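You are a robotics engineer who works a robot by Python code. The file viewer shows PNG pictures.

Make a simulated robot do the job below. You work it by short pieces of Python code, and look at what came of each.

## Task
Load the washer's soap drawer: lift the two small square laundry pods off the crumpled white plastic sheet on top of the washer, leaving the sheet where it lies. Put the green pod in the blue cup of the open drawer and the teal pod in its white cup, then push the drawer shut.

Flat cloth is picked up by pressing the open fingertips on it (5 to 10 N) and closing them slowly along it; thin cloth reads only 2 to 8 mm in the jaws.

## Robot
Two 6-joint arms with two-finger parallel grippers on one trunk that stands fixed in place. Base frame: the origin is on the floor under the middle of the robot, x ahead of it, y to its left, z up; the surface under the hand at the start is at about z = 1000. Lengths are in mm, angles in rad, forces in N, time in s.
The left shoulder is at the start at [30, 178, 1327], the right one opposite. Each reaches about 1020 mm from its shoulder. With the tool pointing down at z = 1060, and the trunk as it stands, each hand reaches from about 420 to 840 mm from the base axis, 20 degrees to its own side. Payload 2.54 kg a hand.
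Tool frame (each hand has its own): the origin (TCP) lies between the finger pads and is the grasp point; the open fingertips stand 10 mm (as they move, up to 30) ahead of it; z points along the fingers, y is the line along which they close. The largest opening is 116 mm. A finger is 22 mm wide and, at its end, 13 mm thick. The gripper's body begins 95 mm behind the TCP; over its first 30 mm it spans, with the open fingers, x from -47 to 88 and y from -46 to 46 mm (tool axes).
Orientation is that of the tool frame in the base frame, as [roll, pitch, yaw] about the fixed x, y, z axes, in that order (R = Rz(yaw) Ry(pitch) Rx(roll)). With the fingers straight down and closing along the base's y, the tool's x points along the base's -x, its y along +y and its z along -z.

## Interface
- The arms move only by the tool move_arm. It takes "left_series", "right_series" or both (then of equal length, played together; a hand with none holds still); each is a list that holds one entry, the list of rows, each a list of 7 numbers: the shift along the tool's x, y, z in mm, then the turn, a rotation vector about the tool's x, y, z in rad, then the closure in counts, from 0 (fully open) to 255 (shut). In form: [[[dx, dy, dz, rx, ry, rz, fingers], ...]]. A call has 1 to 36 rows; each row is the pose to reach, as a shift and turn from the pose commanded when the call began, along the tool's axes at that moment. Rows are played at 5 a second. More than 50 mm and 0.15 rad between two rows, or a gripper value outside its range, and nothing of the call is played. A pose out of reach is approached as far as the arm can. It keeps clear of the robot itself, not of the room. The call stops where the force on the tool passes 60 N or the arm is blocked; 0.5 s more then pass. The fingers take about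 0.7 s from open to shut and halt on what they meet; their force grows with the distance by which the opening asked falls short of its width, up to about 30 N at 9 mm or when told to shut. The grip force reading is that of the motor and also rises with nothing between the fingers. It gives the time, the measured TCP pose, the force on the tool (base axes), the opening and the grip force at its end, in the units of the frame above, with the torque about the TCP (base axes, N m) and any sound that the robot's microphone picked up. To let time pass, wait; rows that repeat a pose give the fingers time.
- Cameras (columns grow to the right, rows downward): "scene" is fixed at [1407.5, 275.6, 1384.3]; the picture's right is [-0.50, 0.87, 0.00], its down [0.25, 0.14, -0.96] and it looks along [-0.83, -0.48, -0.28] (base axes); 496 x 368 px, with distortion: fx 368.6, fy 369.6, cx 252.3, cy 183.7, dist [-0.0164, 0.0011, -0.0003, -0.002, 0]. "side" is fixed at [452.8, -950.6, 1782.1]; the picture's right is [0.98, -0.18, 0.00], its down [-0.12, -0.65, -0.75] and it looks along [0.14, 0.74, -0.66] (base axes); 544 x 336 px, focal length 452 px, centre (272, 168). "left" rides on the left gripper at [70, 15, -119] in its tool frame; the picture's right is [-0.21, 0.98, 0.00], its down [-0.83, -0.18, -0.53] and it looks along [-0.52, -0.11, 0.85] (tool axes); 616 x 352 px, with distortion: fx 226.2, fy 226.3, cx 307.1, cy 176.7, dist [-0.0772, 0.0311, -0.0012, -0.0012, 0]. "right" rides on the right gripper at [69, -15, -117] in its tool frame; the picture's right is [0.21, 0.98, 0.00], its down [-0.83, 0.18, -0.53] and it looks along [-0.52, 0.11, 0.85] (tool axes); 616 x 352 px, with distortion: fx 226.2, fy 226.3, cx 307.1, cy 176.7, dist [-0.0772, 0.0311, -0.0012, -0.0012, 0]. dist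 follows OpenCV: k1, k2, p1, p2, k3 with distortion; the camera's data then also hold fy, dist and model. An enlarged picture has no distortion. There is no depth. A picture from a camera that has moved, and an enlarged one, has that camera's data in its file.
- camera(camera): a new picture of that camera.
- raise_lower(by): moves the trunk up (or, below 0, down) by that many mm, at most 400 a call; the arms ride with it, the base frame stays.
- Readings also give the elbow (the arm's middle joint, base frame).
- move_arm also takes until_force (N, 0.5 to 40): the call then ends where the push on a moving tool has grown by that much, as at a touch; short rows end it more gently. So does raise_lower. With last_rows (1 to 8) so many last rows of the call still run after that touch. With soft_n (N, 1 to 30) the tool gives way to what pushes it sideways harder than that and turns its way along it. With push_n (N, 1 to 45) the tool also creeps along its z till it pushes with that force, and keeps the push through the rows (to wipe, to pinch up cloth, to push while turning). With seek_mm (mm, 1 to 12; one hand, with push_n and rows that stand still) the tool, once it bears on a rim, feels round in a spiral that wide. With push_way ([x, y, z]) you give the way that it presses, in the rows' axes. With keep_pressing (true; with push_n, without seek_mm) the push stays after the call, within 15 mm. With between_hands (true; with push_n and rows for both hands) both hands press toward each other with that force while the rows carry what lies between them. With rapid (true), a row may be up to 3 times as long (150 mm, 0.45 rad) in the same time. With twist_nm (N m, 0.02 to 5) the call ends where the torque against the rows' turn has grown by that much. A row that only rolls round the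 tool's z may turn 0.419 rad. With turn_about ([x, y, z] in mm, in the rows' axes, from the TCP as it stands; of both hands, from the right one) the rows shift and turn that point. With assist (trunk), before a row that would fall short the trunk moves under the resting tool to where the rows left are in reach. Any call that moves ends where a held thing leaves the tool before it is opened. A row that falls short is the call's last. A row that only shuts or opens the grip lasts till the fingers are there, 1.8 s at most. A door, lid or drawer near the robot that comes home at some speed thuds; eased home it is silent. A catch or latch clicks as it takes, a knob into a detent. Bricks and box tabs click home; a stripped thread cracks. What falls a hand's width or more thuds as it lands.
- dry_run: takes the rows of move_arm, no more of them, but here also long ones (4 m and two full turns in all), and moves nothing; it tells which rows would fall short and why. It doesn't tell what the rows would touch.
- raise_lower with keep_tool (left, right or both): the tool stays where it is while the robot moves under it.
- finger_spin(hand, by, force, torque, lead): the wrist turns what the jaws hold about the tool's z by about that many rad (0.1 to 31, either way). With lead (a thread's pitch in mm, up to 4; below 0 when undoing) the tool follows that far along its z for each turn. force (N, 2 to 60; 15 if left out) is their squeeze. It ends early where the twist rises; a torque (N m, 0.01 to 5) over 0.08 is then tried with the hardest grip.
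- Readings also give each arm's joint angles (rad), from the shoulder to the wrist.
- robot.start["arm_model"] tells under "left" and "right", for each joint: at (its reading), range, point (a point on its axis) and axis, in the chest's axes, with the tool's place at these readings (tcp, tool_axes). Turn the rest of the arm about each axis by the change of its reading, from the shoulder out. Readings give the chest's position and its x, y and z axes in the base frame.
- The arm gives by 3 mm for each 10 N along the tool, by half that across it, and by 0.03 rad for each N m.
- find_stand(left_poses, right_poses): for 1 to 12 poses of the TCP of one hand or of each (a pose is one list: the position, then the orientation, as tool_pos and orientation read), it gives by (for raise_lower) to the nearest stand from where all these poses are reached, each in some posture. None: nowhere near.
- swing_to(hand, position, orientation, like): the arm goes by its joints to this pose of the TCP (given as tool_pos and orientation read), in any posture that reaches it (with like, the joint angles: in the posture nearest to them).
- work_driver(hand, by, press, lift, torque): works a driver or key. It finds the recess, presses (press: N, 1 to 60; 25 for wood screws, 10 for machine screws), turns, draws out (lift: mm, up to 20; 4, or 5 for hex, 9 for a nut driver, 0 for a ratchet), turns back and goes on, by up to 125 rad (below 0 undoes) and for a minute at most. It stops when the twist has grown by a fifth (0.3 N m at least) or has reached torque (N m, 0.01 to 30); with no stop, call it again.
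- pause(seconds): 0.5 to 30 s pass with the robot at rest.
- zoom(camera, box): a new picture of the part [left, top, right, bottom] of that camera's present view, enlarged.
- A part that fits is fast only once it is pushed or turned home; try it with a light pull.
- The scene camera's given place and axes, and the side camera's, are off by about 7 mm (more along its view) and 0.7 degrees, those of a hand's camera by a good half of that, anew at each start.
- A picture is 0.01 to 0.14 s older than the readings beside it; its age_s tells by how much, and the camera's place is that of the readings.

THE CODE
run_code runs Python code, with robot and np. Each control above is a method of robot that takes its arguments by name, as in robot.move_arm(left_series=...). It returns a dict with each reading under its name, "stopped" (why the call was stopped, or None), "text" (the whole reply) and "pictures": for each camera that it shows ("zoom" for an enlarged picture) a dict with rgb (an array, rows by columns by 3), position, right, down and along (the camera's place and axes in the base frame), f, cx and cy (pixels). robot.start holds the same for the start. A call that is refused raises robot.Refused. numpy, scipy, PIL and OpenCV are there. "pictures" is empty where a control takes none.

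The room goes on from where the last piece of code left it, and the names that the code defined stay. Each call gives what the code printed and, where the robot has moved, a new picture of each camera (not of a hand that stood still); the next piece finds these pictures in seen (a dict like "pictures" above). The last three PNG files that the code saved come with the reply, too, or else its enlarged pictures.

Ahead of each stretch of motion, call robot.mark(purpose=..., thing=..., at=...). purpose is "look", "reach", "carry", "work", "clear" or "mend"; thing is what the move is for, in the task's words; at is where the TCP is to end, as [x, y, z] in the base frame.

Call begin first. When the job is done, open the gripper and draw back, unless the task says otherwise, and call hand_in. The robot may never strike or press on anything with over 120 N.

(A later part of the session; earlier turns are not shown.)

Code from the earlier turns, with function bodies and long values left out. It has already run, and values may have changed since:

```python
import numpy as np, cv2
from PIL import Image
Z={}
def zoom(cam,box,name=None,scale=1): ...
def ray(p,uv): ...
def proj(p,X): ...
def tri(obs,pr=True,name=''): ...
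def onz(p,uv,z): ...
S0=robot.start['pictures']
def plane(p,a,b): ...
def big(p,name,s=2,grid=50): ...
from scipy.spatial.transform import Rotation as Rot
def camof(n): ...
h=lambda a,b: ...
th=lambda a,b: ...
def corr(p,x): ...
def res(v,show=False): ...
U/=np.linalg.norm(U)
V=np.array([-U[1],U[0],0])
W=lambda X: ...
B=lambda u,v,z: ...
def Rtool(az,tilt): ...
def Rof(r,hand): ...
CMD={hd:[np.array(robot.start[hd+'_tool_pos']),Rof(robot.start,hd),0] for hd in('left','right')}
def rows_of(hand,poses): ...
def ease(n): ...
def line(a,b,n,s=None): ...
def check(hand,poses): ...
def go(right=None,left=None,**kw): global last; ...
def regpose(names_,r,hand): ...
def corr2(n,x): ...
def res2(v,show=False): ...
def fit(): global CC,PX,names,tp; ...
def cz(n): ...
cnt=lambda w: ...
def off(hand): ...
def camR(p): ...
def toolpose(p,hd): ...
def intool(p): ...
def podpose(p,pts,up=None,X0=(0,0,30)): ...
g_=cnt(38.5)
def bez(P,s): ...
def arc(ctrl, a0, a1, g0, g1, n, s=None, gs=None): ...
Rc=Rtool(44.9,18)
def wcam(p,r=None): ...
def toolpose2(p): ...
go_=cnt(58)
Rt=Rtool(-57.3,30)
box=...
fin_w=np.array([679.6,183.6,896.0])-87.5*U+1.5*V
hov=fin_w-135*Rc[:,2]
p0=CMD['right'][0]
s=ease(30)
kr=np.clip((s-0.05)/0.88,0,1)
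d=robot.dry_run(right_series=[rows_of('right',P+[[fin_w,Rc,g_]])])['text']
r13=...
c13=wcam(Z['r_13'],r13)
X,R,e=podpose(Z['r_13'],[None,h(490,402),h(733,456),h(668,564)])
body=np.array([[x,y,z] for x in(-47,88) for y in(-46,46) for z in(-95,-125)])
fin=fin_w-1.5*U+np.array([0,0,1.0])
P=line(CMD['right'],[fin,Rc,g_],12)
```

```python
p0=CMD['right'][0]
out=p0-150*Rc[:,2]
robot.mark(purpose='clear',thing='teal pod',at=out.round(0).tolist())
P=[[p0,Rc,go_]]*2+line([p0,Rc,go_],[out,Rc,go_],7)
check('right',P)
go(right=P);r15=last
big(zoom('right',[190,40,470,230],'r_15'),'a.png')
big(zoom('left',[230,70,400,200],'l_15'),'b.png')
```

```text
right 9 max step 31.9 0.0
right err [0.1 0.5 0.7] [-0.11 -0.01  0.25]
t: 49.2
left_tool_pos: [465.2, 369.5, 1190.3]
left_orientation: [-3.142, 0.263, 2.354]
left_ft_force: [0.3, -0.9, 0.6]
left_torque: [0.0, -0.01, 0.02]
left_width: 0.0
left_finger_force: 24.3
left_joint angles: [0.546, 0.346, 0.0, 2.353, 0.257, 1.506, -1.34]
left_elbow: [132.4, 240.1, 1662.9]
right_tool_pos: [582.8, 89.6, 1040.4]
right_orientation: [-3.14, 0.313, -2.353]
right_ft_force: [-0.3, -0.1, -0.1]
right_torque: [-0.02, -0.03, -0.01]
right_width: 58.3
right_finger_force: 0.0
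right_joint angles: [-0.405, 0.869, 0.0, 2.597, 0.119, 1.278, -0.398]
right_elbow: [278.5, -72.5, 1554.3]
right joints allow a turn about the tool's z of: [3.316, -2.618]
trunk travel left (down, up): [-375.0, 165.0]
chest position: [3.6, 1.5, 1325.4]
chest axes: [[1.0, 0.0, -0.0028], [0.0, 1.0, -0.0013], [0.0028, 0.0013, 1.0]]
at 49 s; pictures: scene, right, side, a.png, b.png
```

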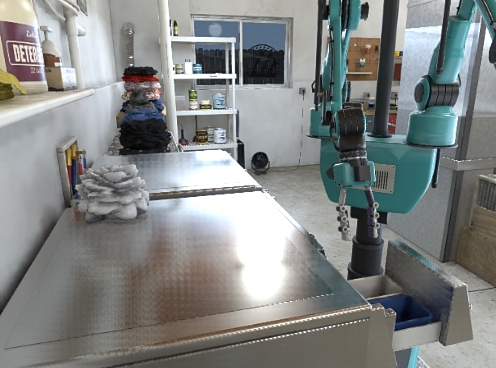

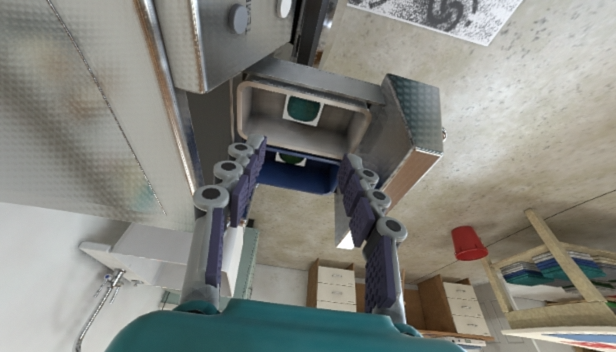

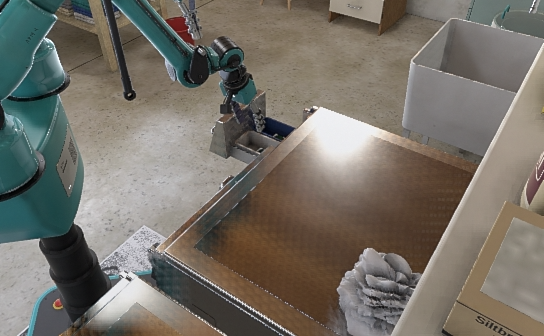

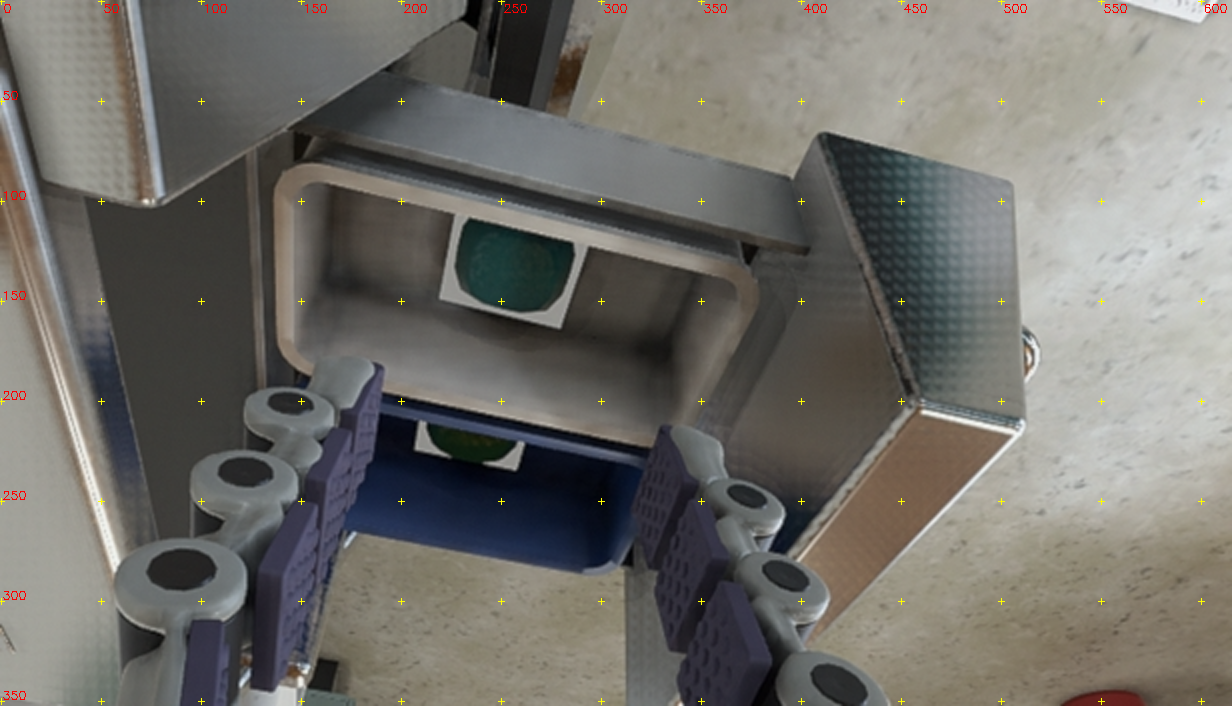

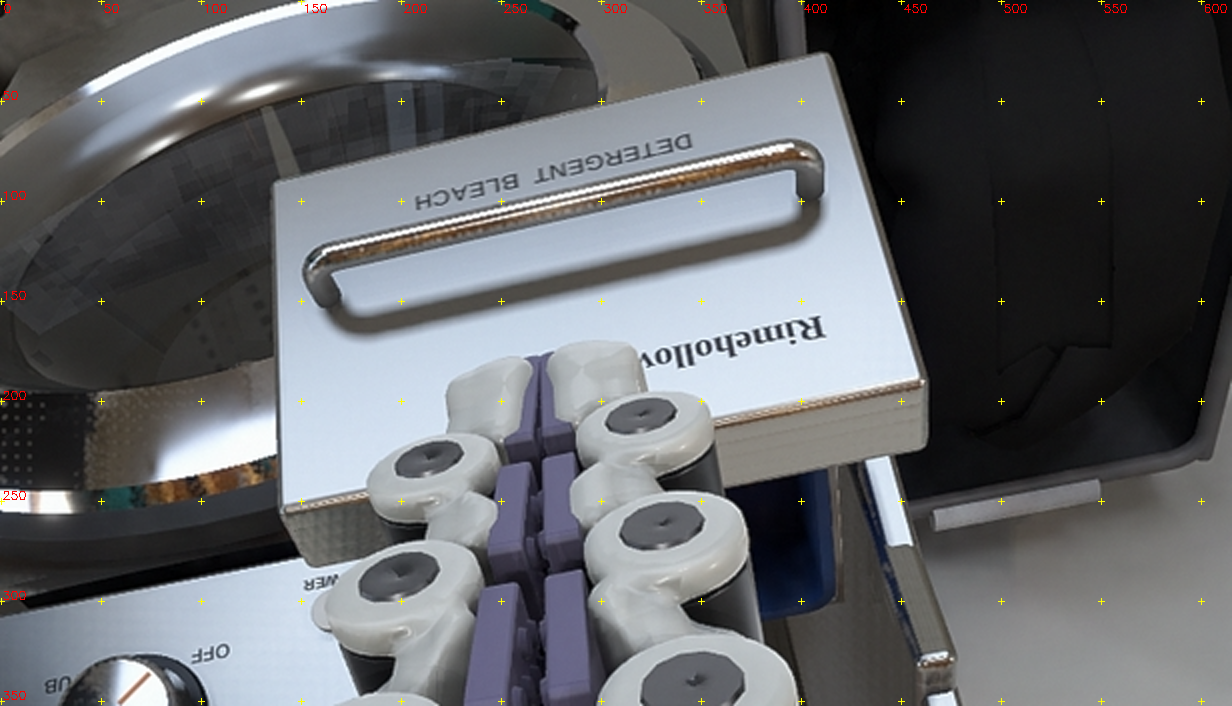

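```python
regpose(['l_15'],r15,'left');cl=cz('l_15');c15=wcam(Z['r_15'],r15)
print('top outer',W(onz(cl,h(281,513),989)),W(onz(cl,h(924,377),989)),W(onz(c15,h(1026,423),989)))
print('bottom outer',W(onz(cl,h(272,182),852)),W(onz(cl,h(829,53),852)),W(onz(c15,h(1013,182),852)))
print('handle',W(tri([(cl,h(318,258)),(cz('si_cup'),h(96,380)),(cz('r_dr'),(412,103))])))
Rp=Rtool(-45.1,15)
tip0=B(578,-198,958)
pre_p=tip0-25*Rp[:,2]
p0=CMD['left'][0]
PL=arc([p0,(p0+pre_p)/2+[0,0,10],pre_p+B(0,25,70),pre_p],(-45.1,15),(-45.1,15),255,255,14)
rest_r=np.array([500,-190,1200.])
p0=CMD['right'][0]
PR=arc([p0,p0-110*Rc[:,2],rest_r+[10,90,0],rest_r],(44.9,18),(15,10),go_,0,14)
check('left',PL);check('right',PR)
print([W(p+25*R[:,2]).round(0).tolist() for p,R,_ in PL])
ext=[[pre_p-k*V,Rp,255] for k in(60,120,180,225)]
print(robot.dry_run(left_series=[rows_of('left',PL+ext)],right_series=[rows_of('right',PR+[PR[-1]]*4)])['text'])
```

```text
top outer [ 467.1 -235.9  989. ] [ 683.1 -233.6  989. ] [ 467.7 -230.5  989. ]
bottom outer [ 467.7 -188.1  852. ] [ 683.6 -189.   852. ] [ 467.9 -184.   852. ]
 [481.6 216.  919.1] res [1.0, 0.8, 1.3]
handle [ 493.6 -186.9  919.1]
left 14 max step 25.7 0.0
right 14 max step 37.4 0.062
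[[590.0, -78.0, 1163.0], [589.0, -84.0, 1155.0], [588.0, -92.0, 1142.0], [587.0, -103.0, 1126.0], [586.0, -115.0, 1107.0], [584.0, -129.0, 1087.0], [583.0, -143.0, 1065.0], [581.0, -156.0, 1043.0], [580.0, -169.0, 1022.0], [579.0, -179.0, 1002.0], [578.0, -188.0, 984.0], [578.0, -193.0, 970.0], [578.0, -197.0, 961.0], [578.0, -198.0, 958.0]]
every row is in reach
at 49 s; pictures: scene, side
```

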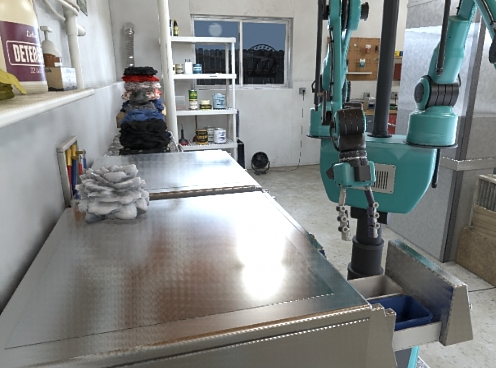

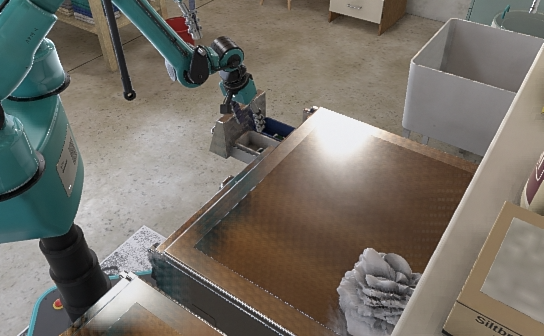

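```python
robot.mark(purpose='reach',thing='soap drawer',at=pre_p.round(0).tolist())
go(left=PL,right=PR);r16=last
big(zoom('scene',[370,200,496,350],'sc_16'),'a.png')
big(zoom('left',[200,60,420,230],'l_16'),'b.png')
```

```text
right err [ 0.1 -1.3  2.5] [-0.04  0.02  0.27]
left err [-1.7  2.5  1.8] [-0.03 -0.06 -0.02]
t: 52.5
left_tool_pos: [542.9, 274.8, 983.9]
left_orientation: [-3.142, 0.263, 2.354]
left_ft_force: [-0.3, -1.1, 0.4]
left_torque: [-0.02, -0.02, -0.01]
left_width: 0.0
left_finger_force: 24.7
left_joint angles: [0.295, 0.948, 0.0, 2.836, 0.234, 1.445, -1.096]
left_elbow: [305.0, 262.2, 1532.2]
right_tool_pos: [500.1, -191.3, 1202.5]
right_orientation: [-3.141, 0.174, -2.875]
right_ft_force: [-0.3, -0.5, -0.9]
right_torque: [0.0, -0.02, 0.02]
right_width: 115.5
right_finger_force: 0.0
right_joint angles: [0.058, 0.255, 0.0, 2.327, 0.054, 1.401, -0.328]
right_elbow: [118.7, -185.0, 1670.5]
left joints allow a turn about the tool's z of: [1.92, -4.014]
right joints allow a turn about the tool's z of: [3.316, -2.618]
trunk travel left (down, up): [-375.0, 165.0]
chest position: [4.0, 0.3, 1326.5]
chest axes: [[1.0, 0.0, -0.0027], [0.0, 1.0, -0.0004], [0.0027, 0.0004, 1.0]]
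at 53 s; pictures: scene, right, left, side, a.png, b.png
```

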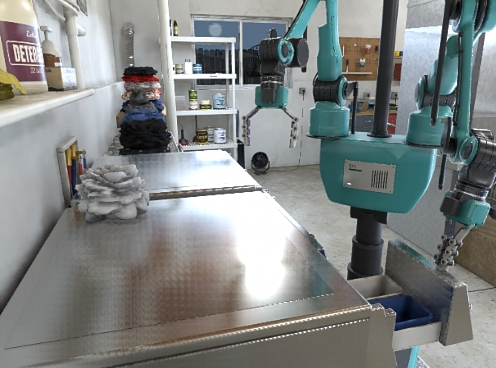

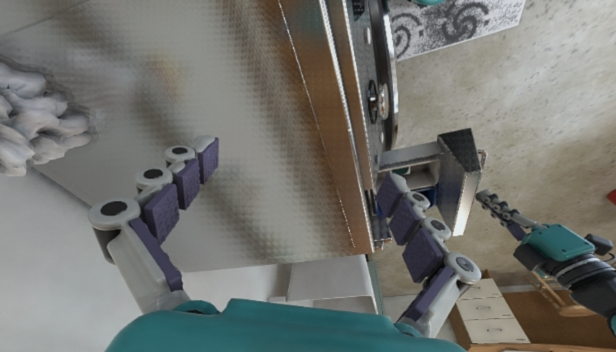

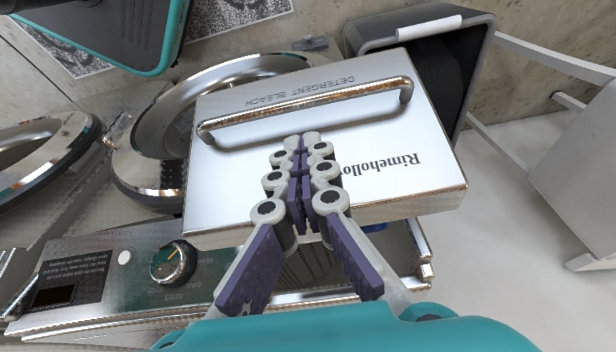

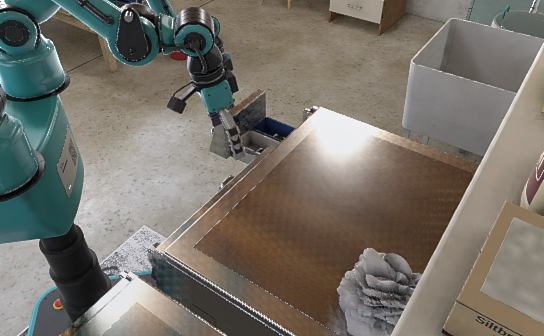

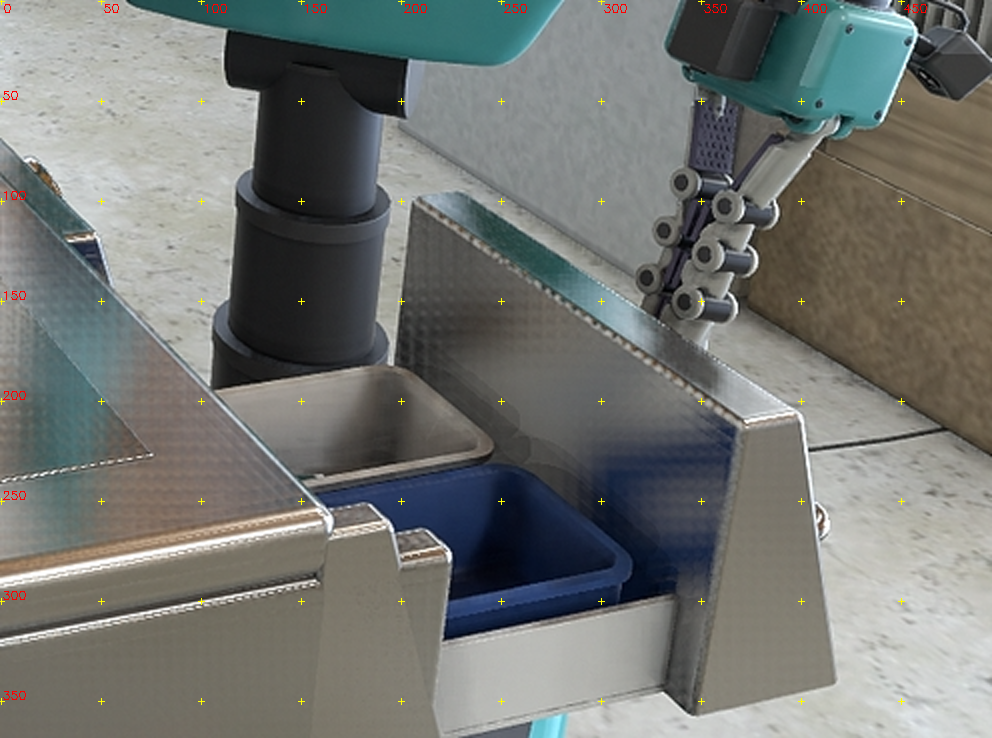

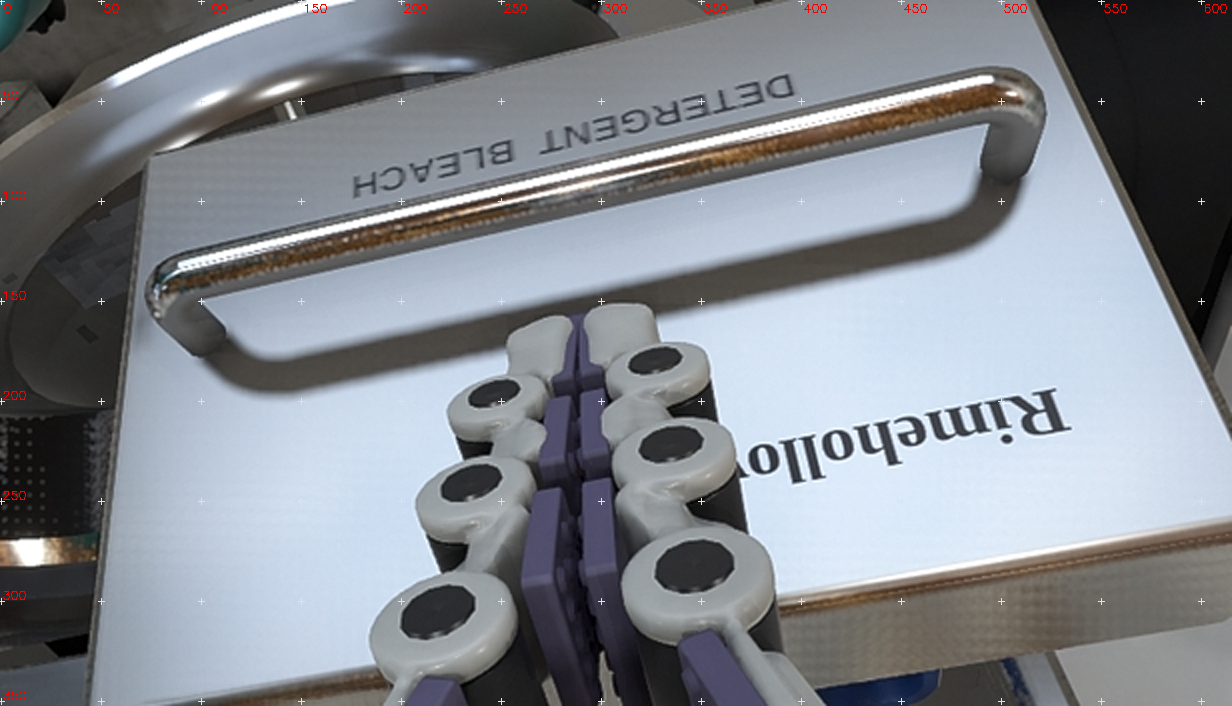

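```python
p0=CMD['left'][0]
end=p0-182*V
P=line(CMD['left'],[end,Rp,255],22);check('left',P)
robot.mark(purpose='work',thing='soap drawer',at=(p0-215*V).round(0).tolist())
go(left=P);r17=last
big(zoom('scene',[320,230,440,350],'sc_17'),'a.png')
big(zoom('left',[130,40,500,300],'l_17'),'b.png')
```

```text
left 22 max step 12.4 0.0
left err [-1.9  0.2  2.4] [ 0.05  0.02 -0.02]
t: 57.4
left_tool_pos: [671.2, 143.6, 984.5]
left_orientation: [-3.142, 0.261, 2.354]
left_ft_force: [-2.2, 1.6, 0.6]
left_torque: [0.01, 0.08, 0.0]
left_width: 0.0
left_finger_force: 24.1
left_joint angles: [0.017, 1.077, 0.0, 2.55, 0.19, 1.388, -0.824]
left_elbow: [340.3, 186.4, 1496.0]
right_tool_pos: [500.4, -190.9, 1203.0]
right_orientation: [-3.141, 0.174, -2.875]
right_ft_force: [0.4, -0.6, 0.3]
right_torque: [-0.01, -0.01, -0.02]
right_width: 115.5
right_finger_force: 0.0
right_joint angles: [0.058, 0.253, 0.0, 2.323, 0.054, 1.401, -0.326]
right_elbow: [118.0, -182.4, 1669.0]
left joints allow a turn about the tool's z of: [2.094, -3.84]
trunk travel left (down, up): [-375.0, 165.0]
chest position: [4.0, -0.1, 1326.5]
chest axes: [[1.0, 0.0, -0.0027], [0.0, 1.0, -0.0002], [0.0027, 0.0002, 1.0]]
at 57 s; pictures: scene, left, side, a.png, b.png
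```

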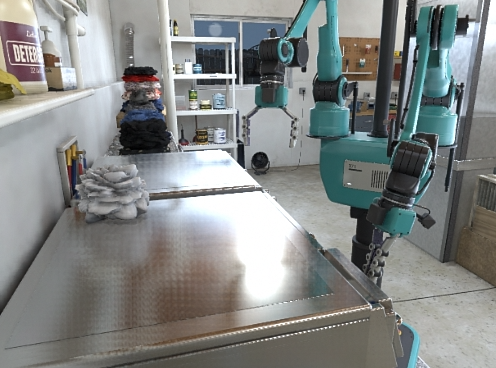

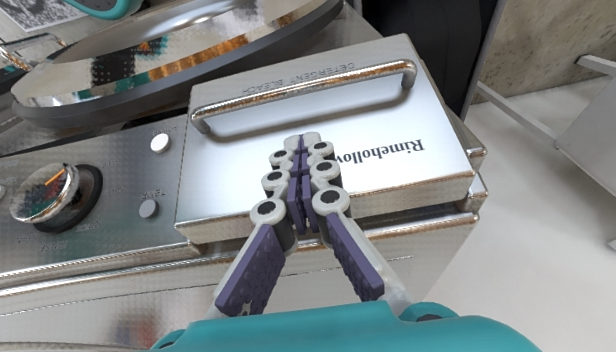

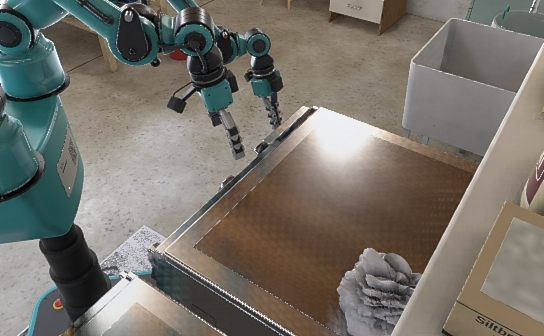

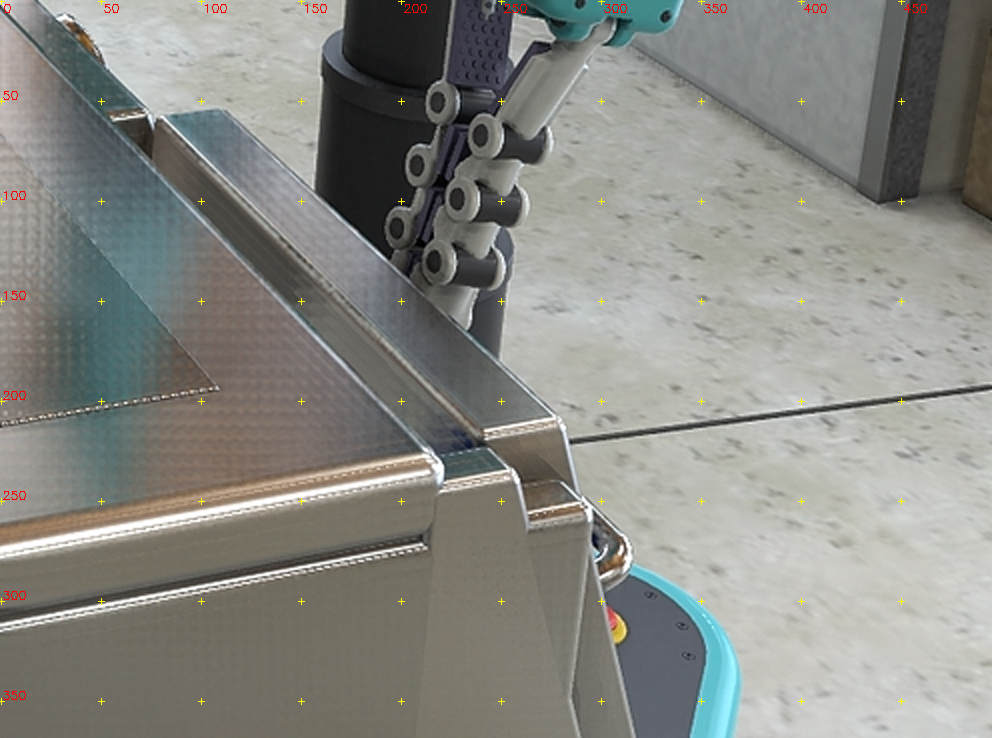

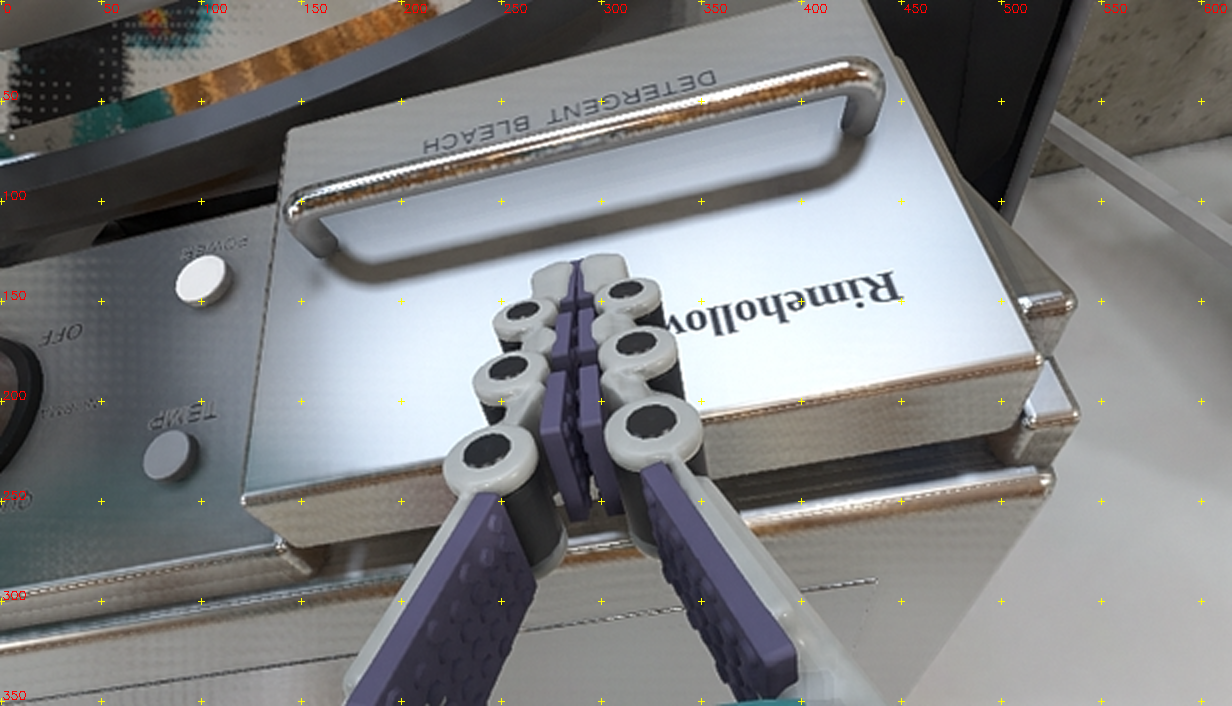

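```python
p0=CMD['left'][0]
ks=[5,10,15,19,22,25,27,29,31,33,35,37,39,41,43]
P=[[p0-k*V,Rp,255] for k in ks]
go(left=P,until_force=12);r18=last
print(W(np.array(r18['left_tool_pos']))-W(np.array(r17['left_tool_pos'])))
big(zoom('scene',[320,230,440,350],'sc_18'),'a.png')
big(zoom('left',[130,40,500,300],'l_18'),'b.png')
```

```text
left err [-11.4  12.    2.6] [ 0.18  0.62 -0.05]
t: 60.4
left_tool_pos: [692.0, 124.9, 984.7]
left_orientation: [-3.136, 0.252, 2.355]
left_ft_force: [-3.5, 5.9, 0.1]
left_torque: [0.14, 0.12, 0.01]
left_width: 0.0
left_finger_force: 24.3
left_joint angles: [-0.017, 1.114, 0.0, 2.485, 0.18, 1.393, -0.785]
left_elbow: [346.9, 174.3, 1482.6]
right_tool_pos: [500.8, -191.0, 1202.9]
right_orientation: [-3.141, 0.174, -2.875]
right_ft_force: [0.8, 0.0, 0.4]
right_torque: [-0.01, 0.01, 0.01]
right_width: 115.5
right_finger_force: 0.0
right_joint angles: [0.058, 0.255, 0.0, 2.325, 0.054, 1.401, -0.326]
right_elbow: [117.9, -184.1, 1668.7]
left joints allow a turn about the tool's z of: [2.094, -3.665]
trunk travel left (down, up): [-375.0, 165.0]
chest position: [4.0, 0.3, 1326.5]
chest axes: [[1.0, -0.0002, -0.0026], [0.0002, 1.0, -0.0005], [0.0026, 0.0005, 1.0]]
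heard: thud
stopped in row 13 (left hand): the force on the tool changed by as much as was asked; the commanded pose now lies on the row's line, as far along as the tool got
[  1.5 -28.    0.2]
at 60 s; pictures: scene, left, side, a.png, b.png
```

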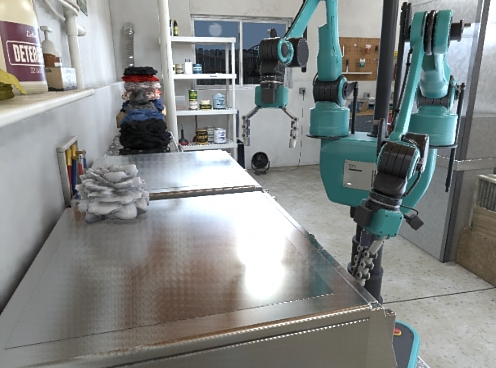

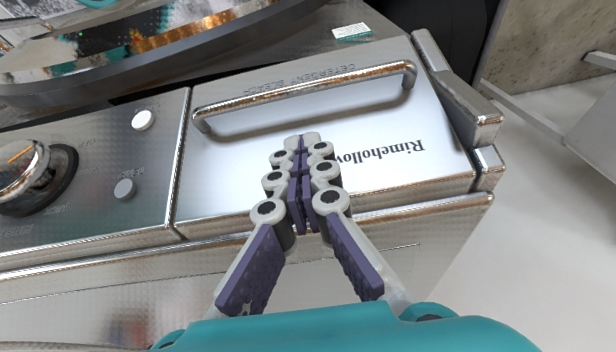

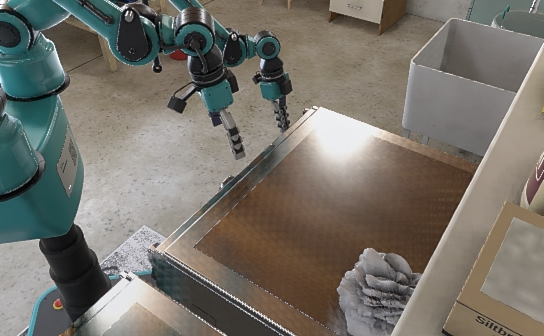

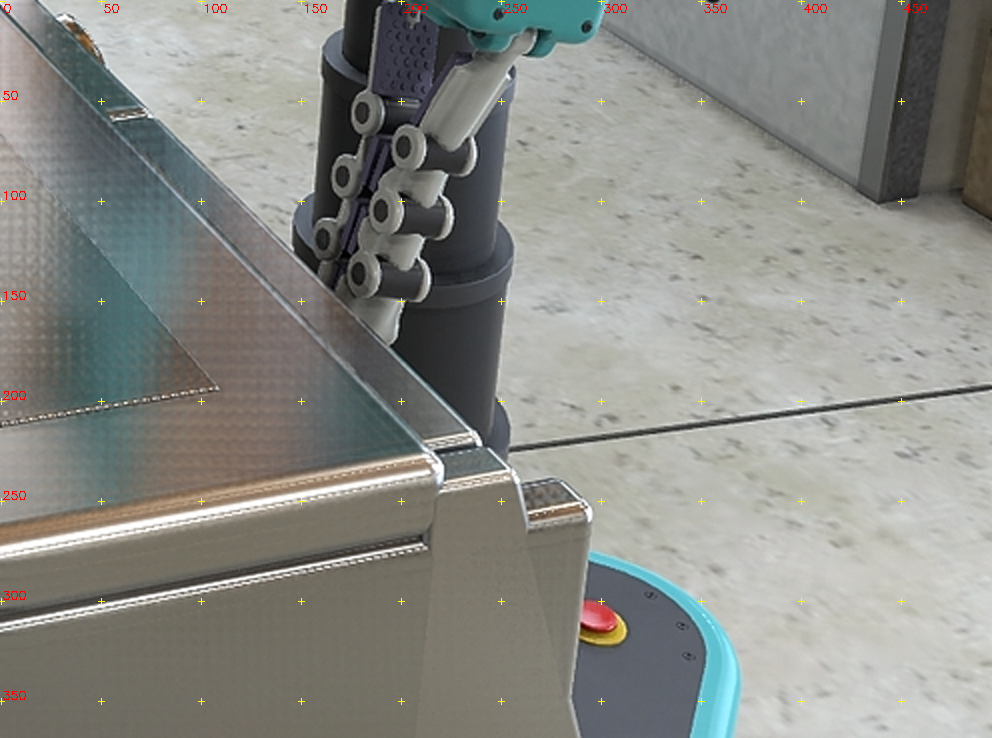

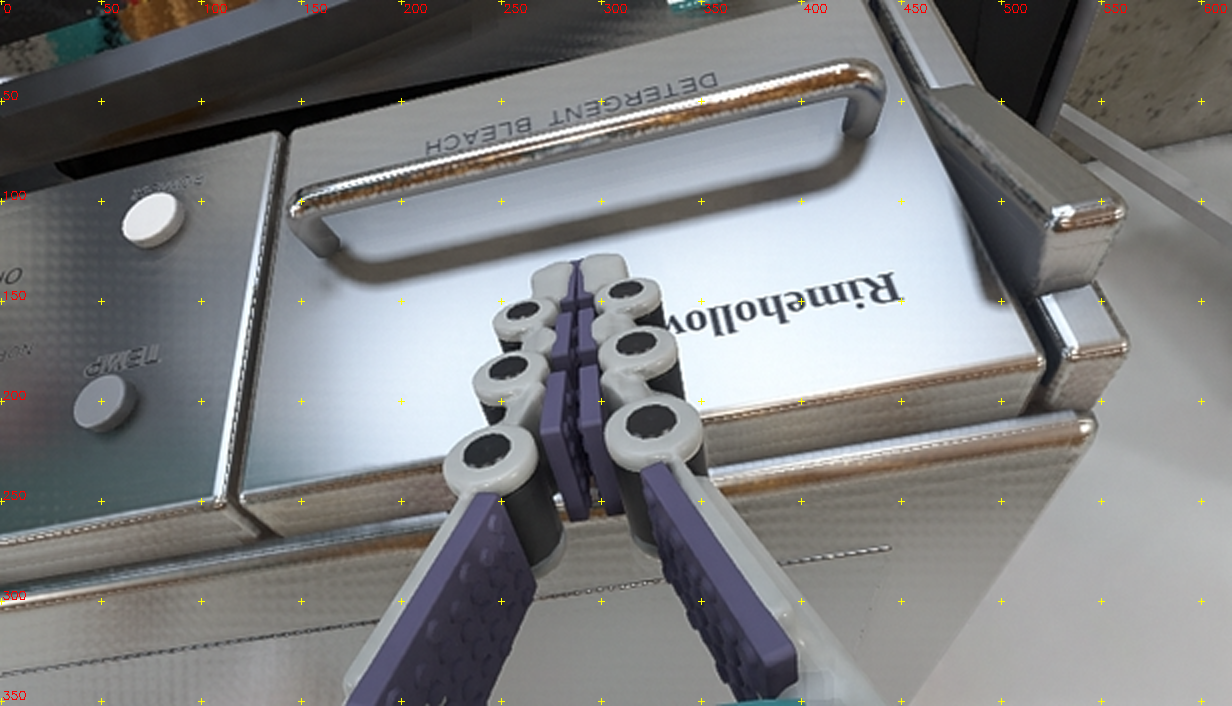

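```python
CMD['left'][1]=Rp.copy()
p0=CMD['left'][0]
end=p0+B(0,150,150)
P=arc([p0,p0+B(0,60,25),end],(-45.1,15),(-45.1,15),255,0,11,gs=(0.3,1))
check('left',P)
print(robot.dry_run(left_series=[rows_of('left',P)])['text'])
robot.mark(purpose='clear',thing='soap drawer',at=end.round(0).tolist())
go(left=P)
big(zoom('scene',[320,230,440,350],'sc_19'),'a.png')
big(zoom('left',[100,60,450,260],'l_19'),'b.png')
now=robot.camera(camera='scene')['pictures']['scene']['rgb']
Image.fromarray(np.hstack([S0['scene']['rgb'],now])).resize((1488,552)).save('c.png')
```

```text
left 11 max step 29.1 0.0
every row is in reach
left err [ 0.3 -2.1 -1.9] [-0.27 -0.23  0.14]
t: 63.1
left_tool_pos: [586.4, 229.1, 1132.8]
left_orientation: [-3.141, 0.268, 2.357]
left_ft_force: [0.0, -0.6, 0.1]
left_torque: [0.04, -0.03, 0.05]
left_width: 115.9
left_finger_force: 0.0
left_joint angles: [0.188, 0.607, 0.0, 2.424, 0.222, 1.419, -0.991]
left_elbow: [227.6, 219.6, 1619.8]
right_tool_pos: [500.8, -190.8, 1202.9]
right_orientation: [-3.141, 0.174, -2.875]
right_ft_force: [1.3, 0.3, -0.3]
right_torque: [0.0, -0.01, -0.01]
right_width: 115.5
right_finger_force: 0.1
right_joint angles: [0.058, 0.255, 0.0, 2.325, 0.054, 1.401, -0.326]
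right_elbow: [117.9, -184.1, 1668.7]
left joints allow a turn about the tool's z of: [1.92, -4.014]
trunk travel left (down, up): [-375.0, 165.0]
chest position: [4.0, 0.0, 1326.5]
chest axes: [[1.0, 0.0, -0.0027], [0.0, 1.0, -0.0002], [0.0027, 0.0002, 1.0]]
at 63 s; pictures: scene, left, side, a.png, b.png, c.png
```

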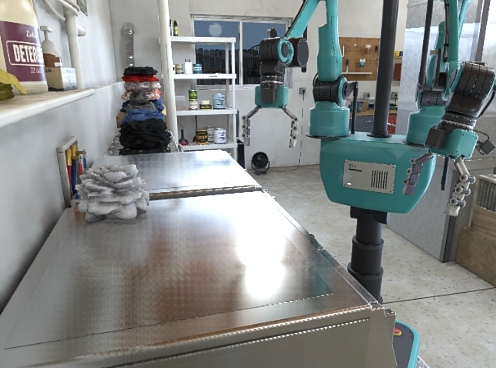

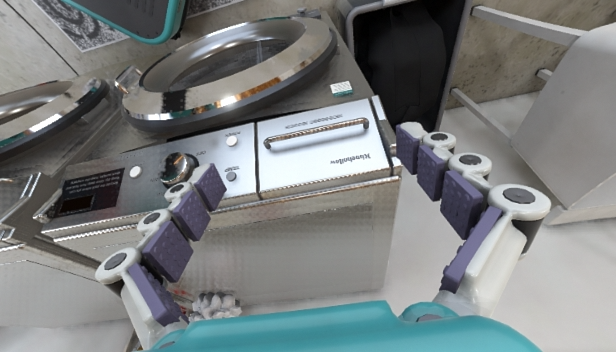

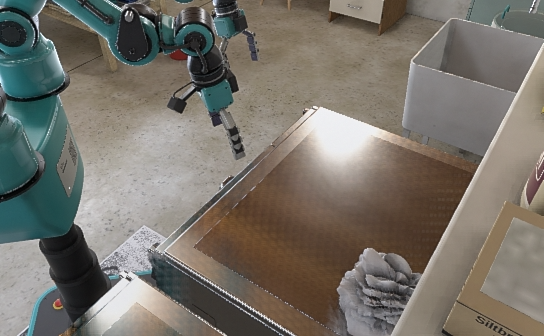

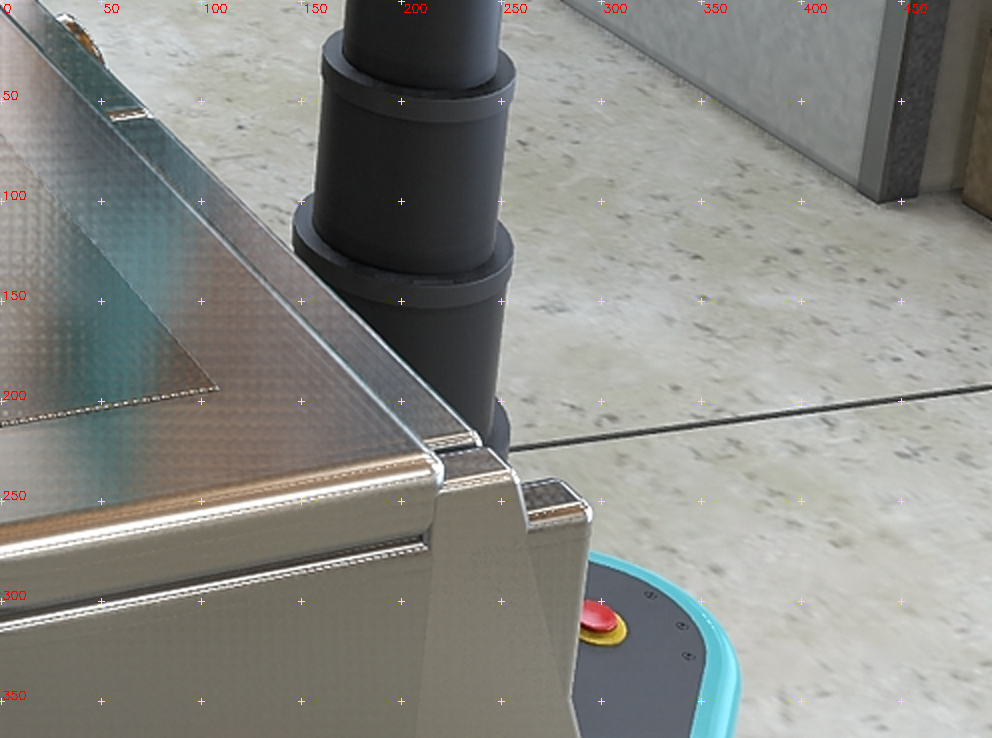

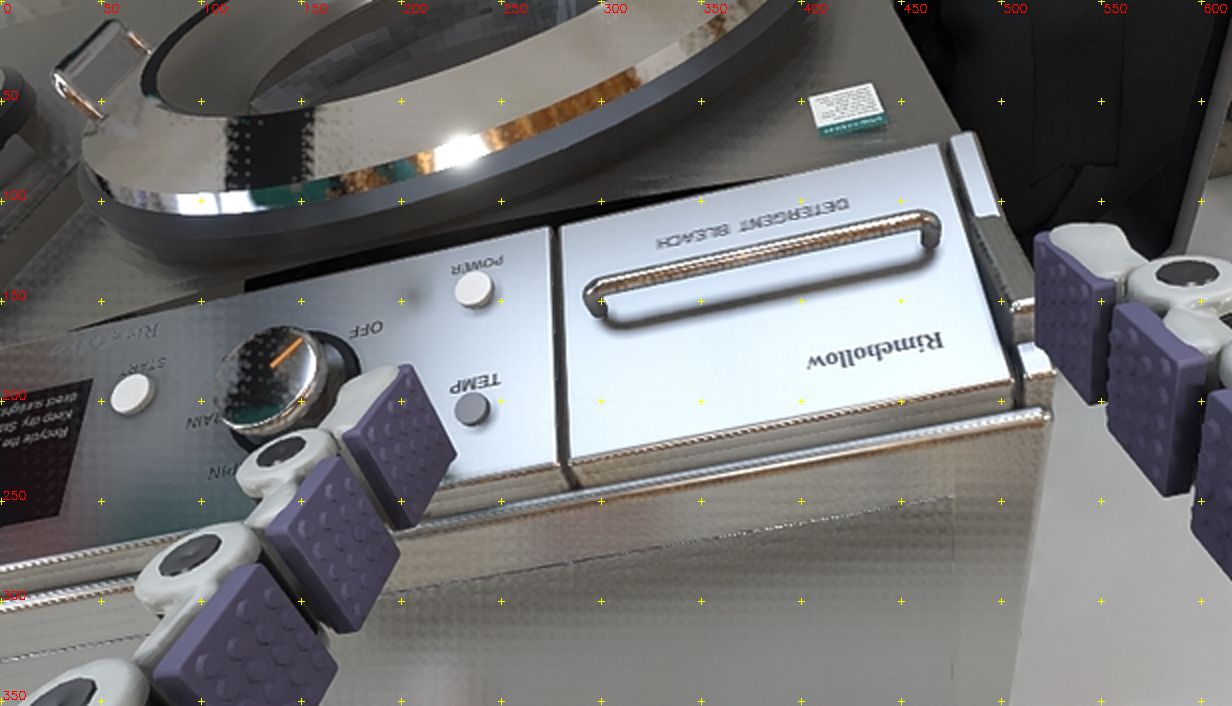

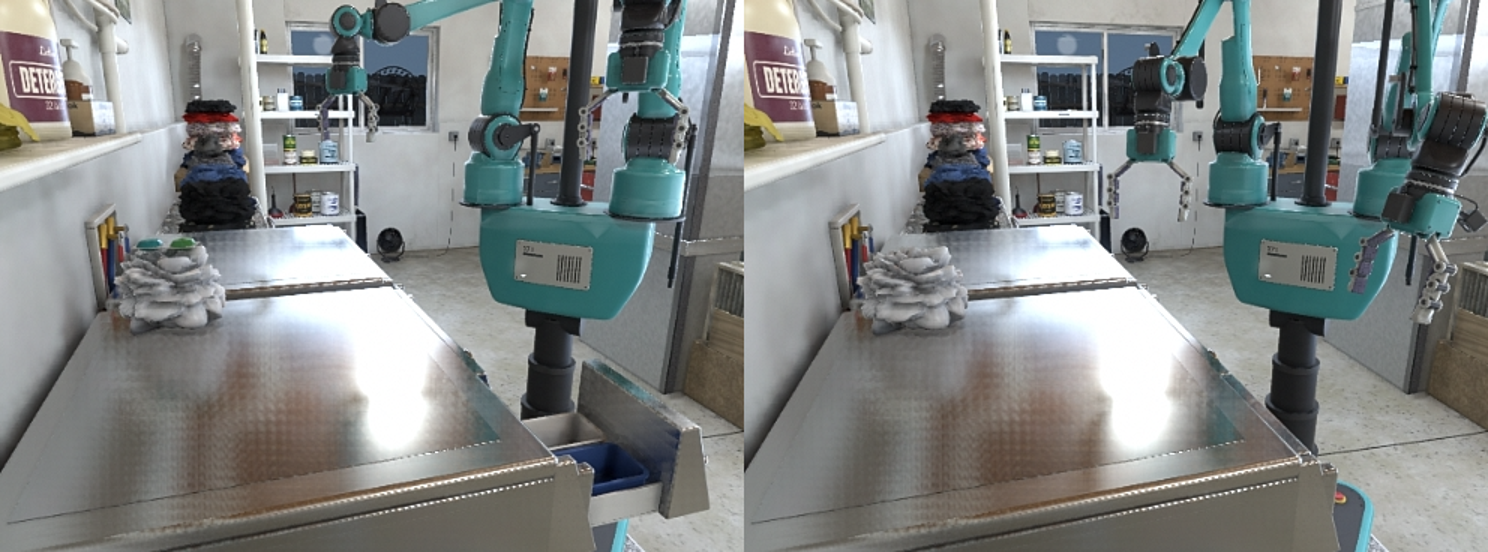

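Request:
hand_in()

```text
Handed in.
```

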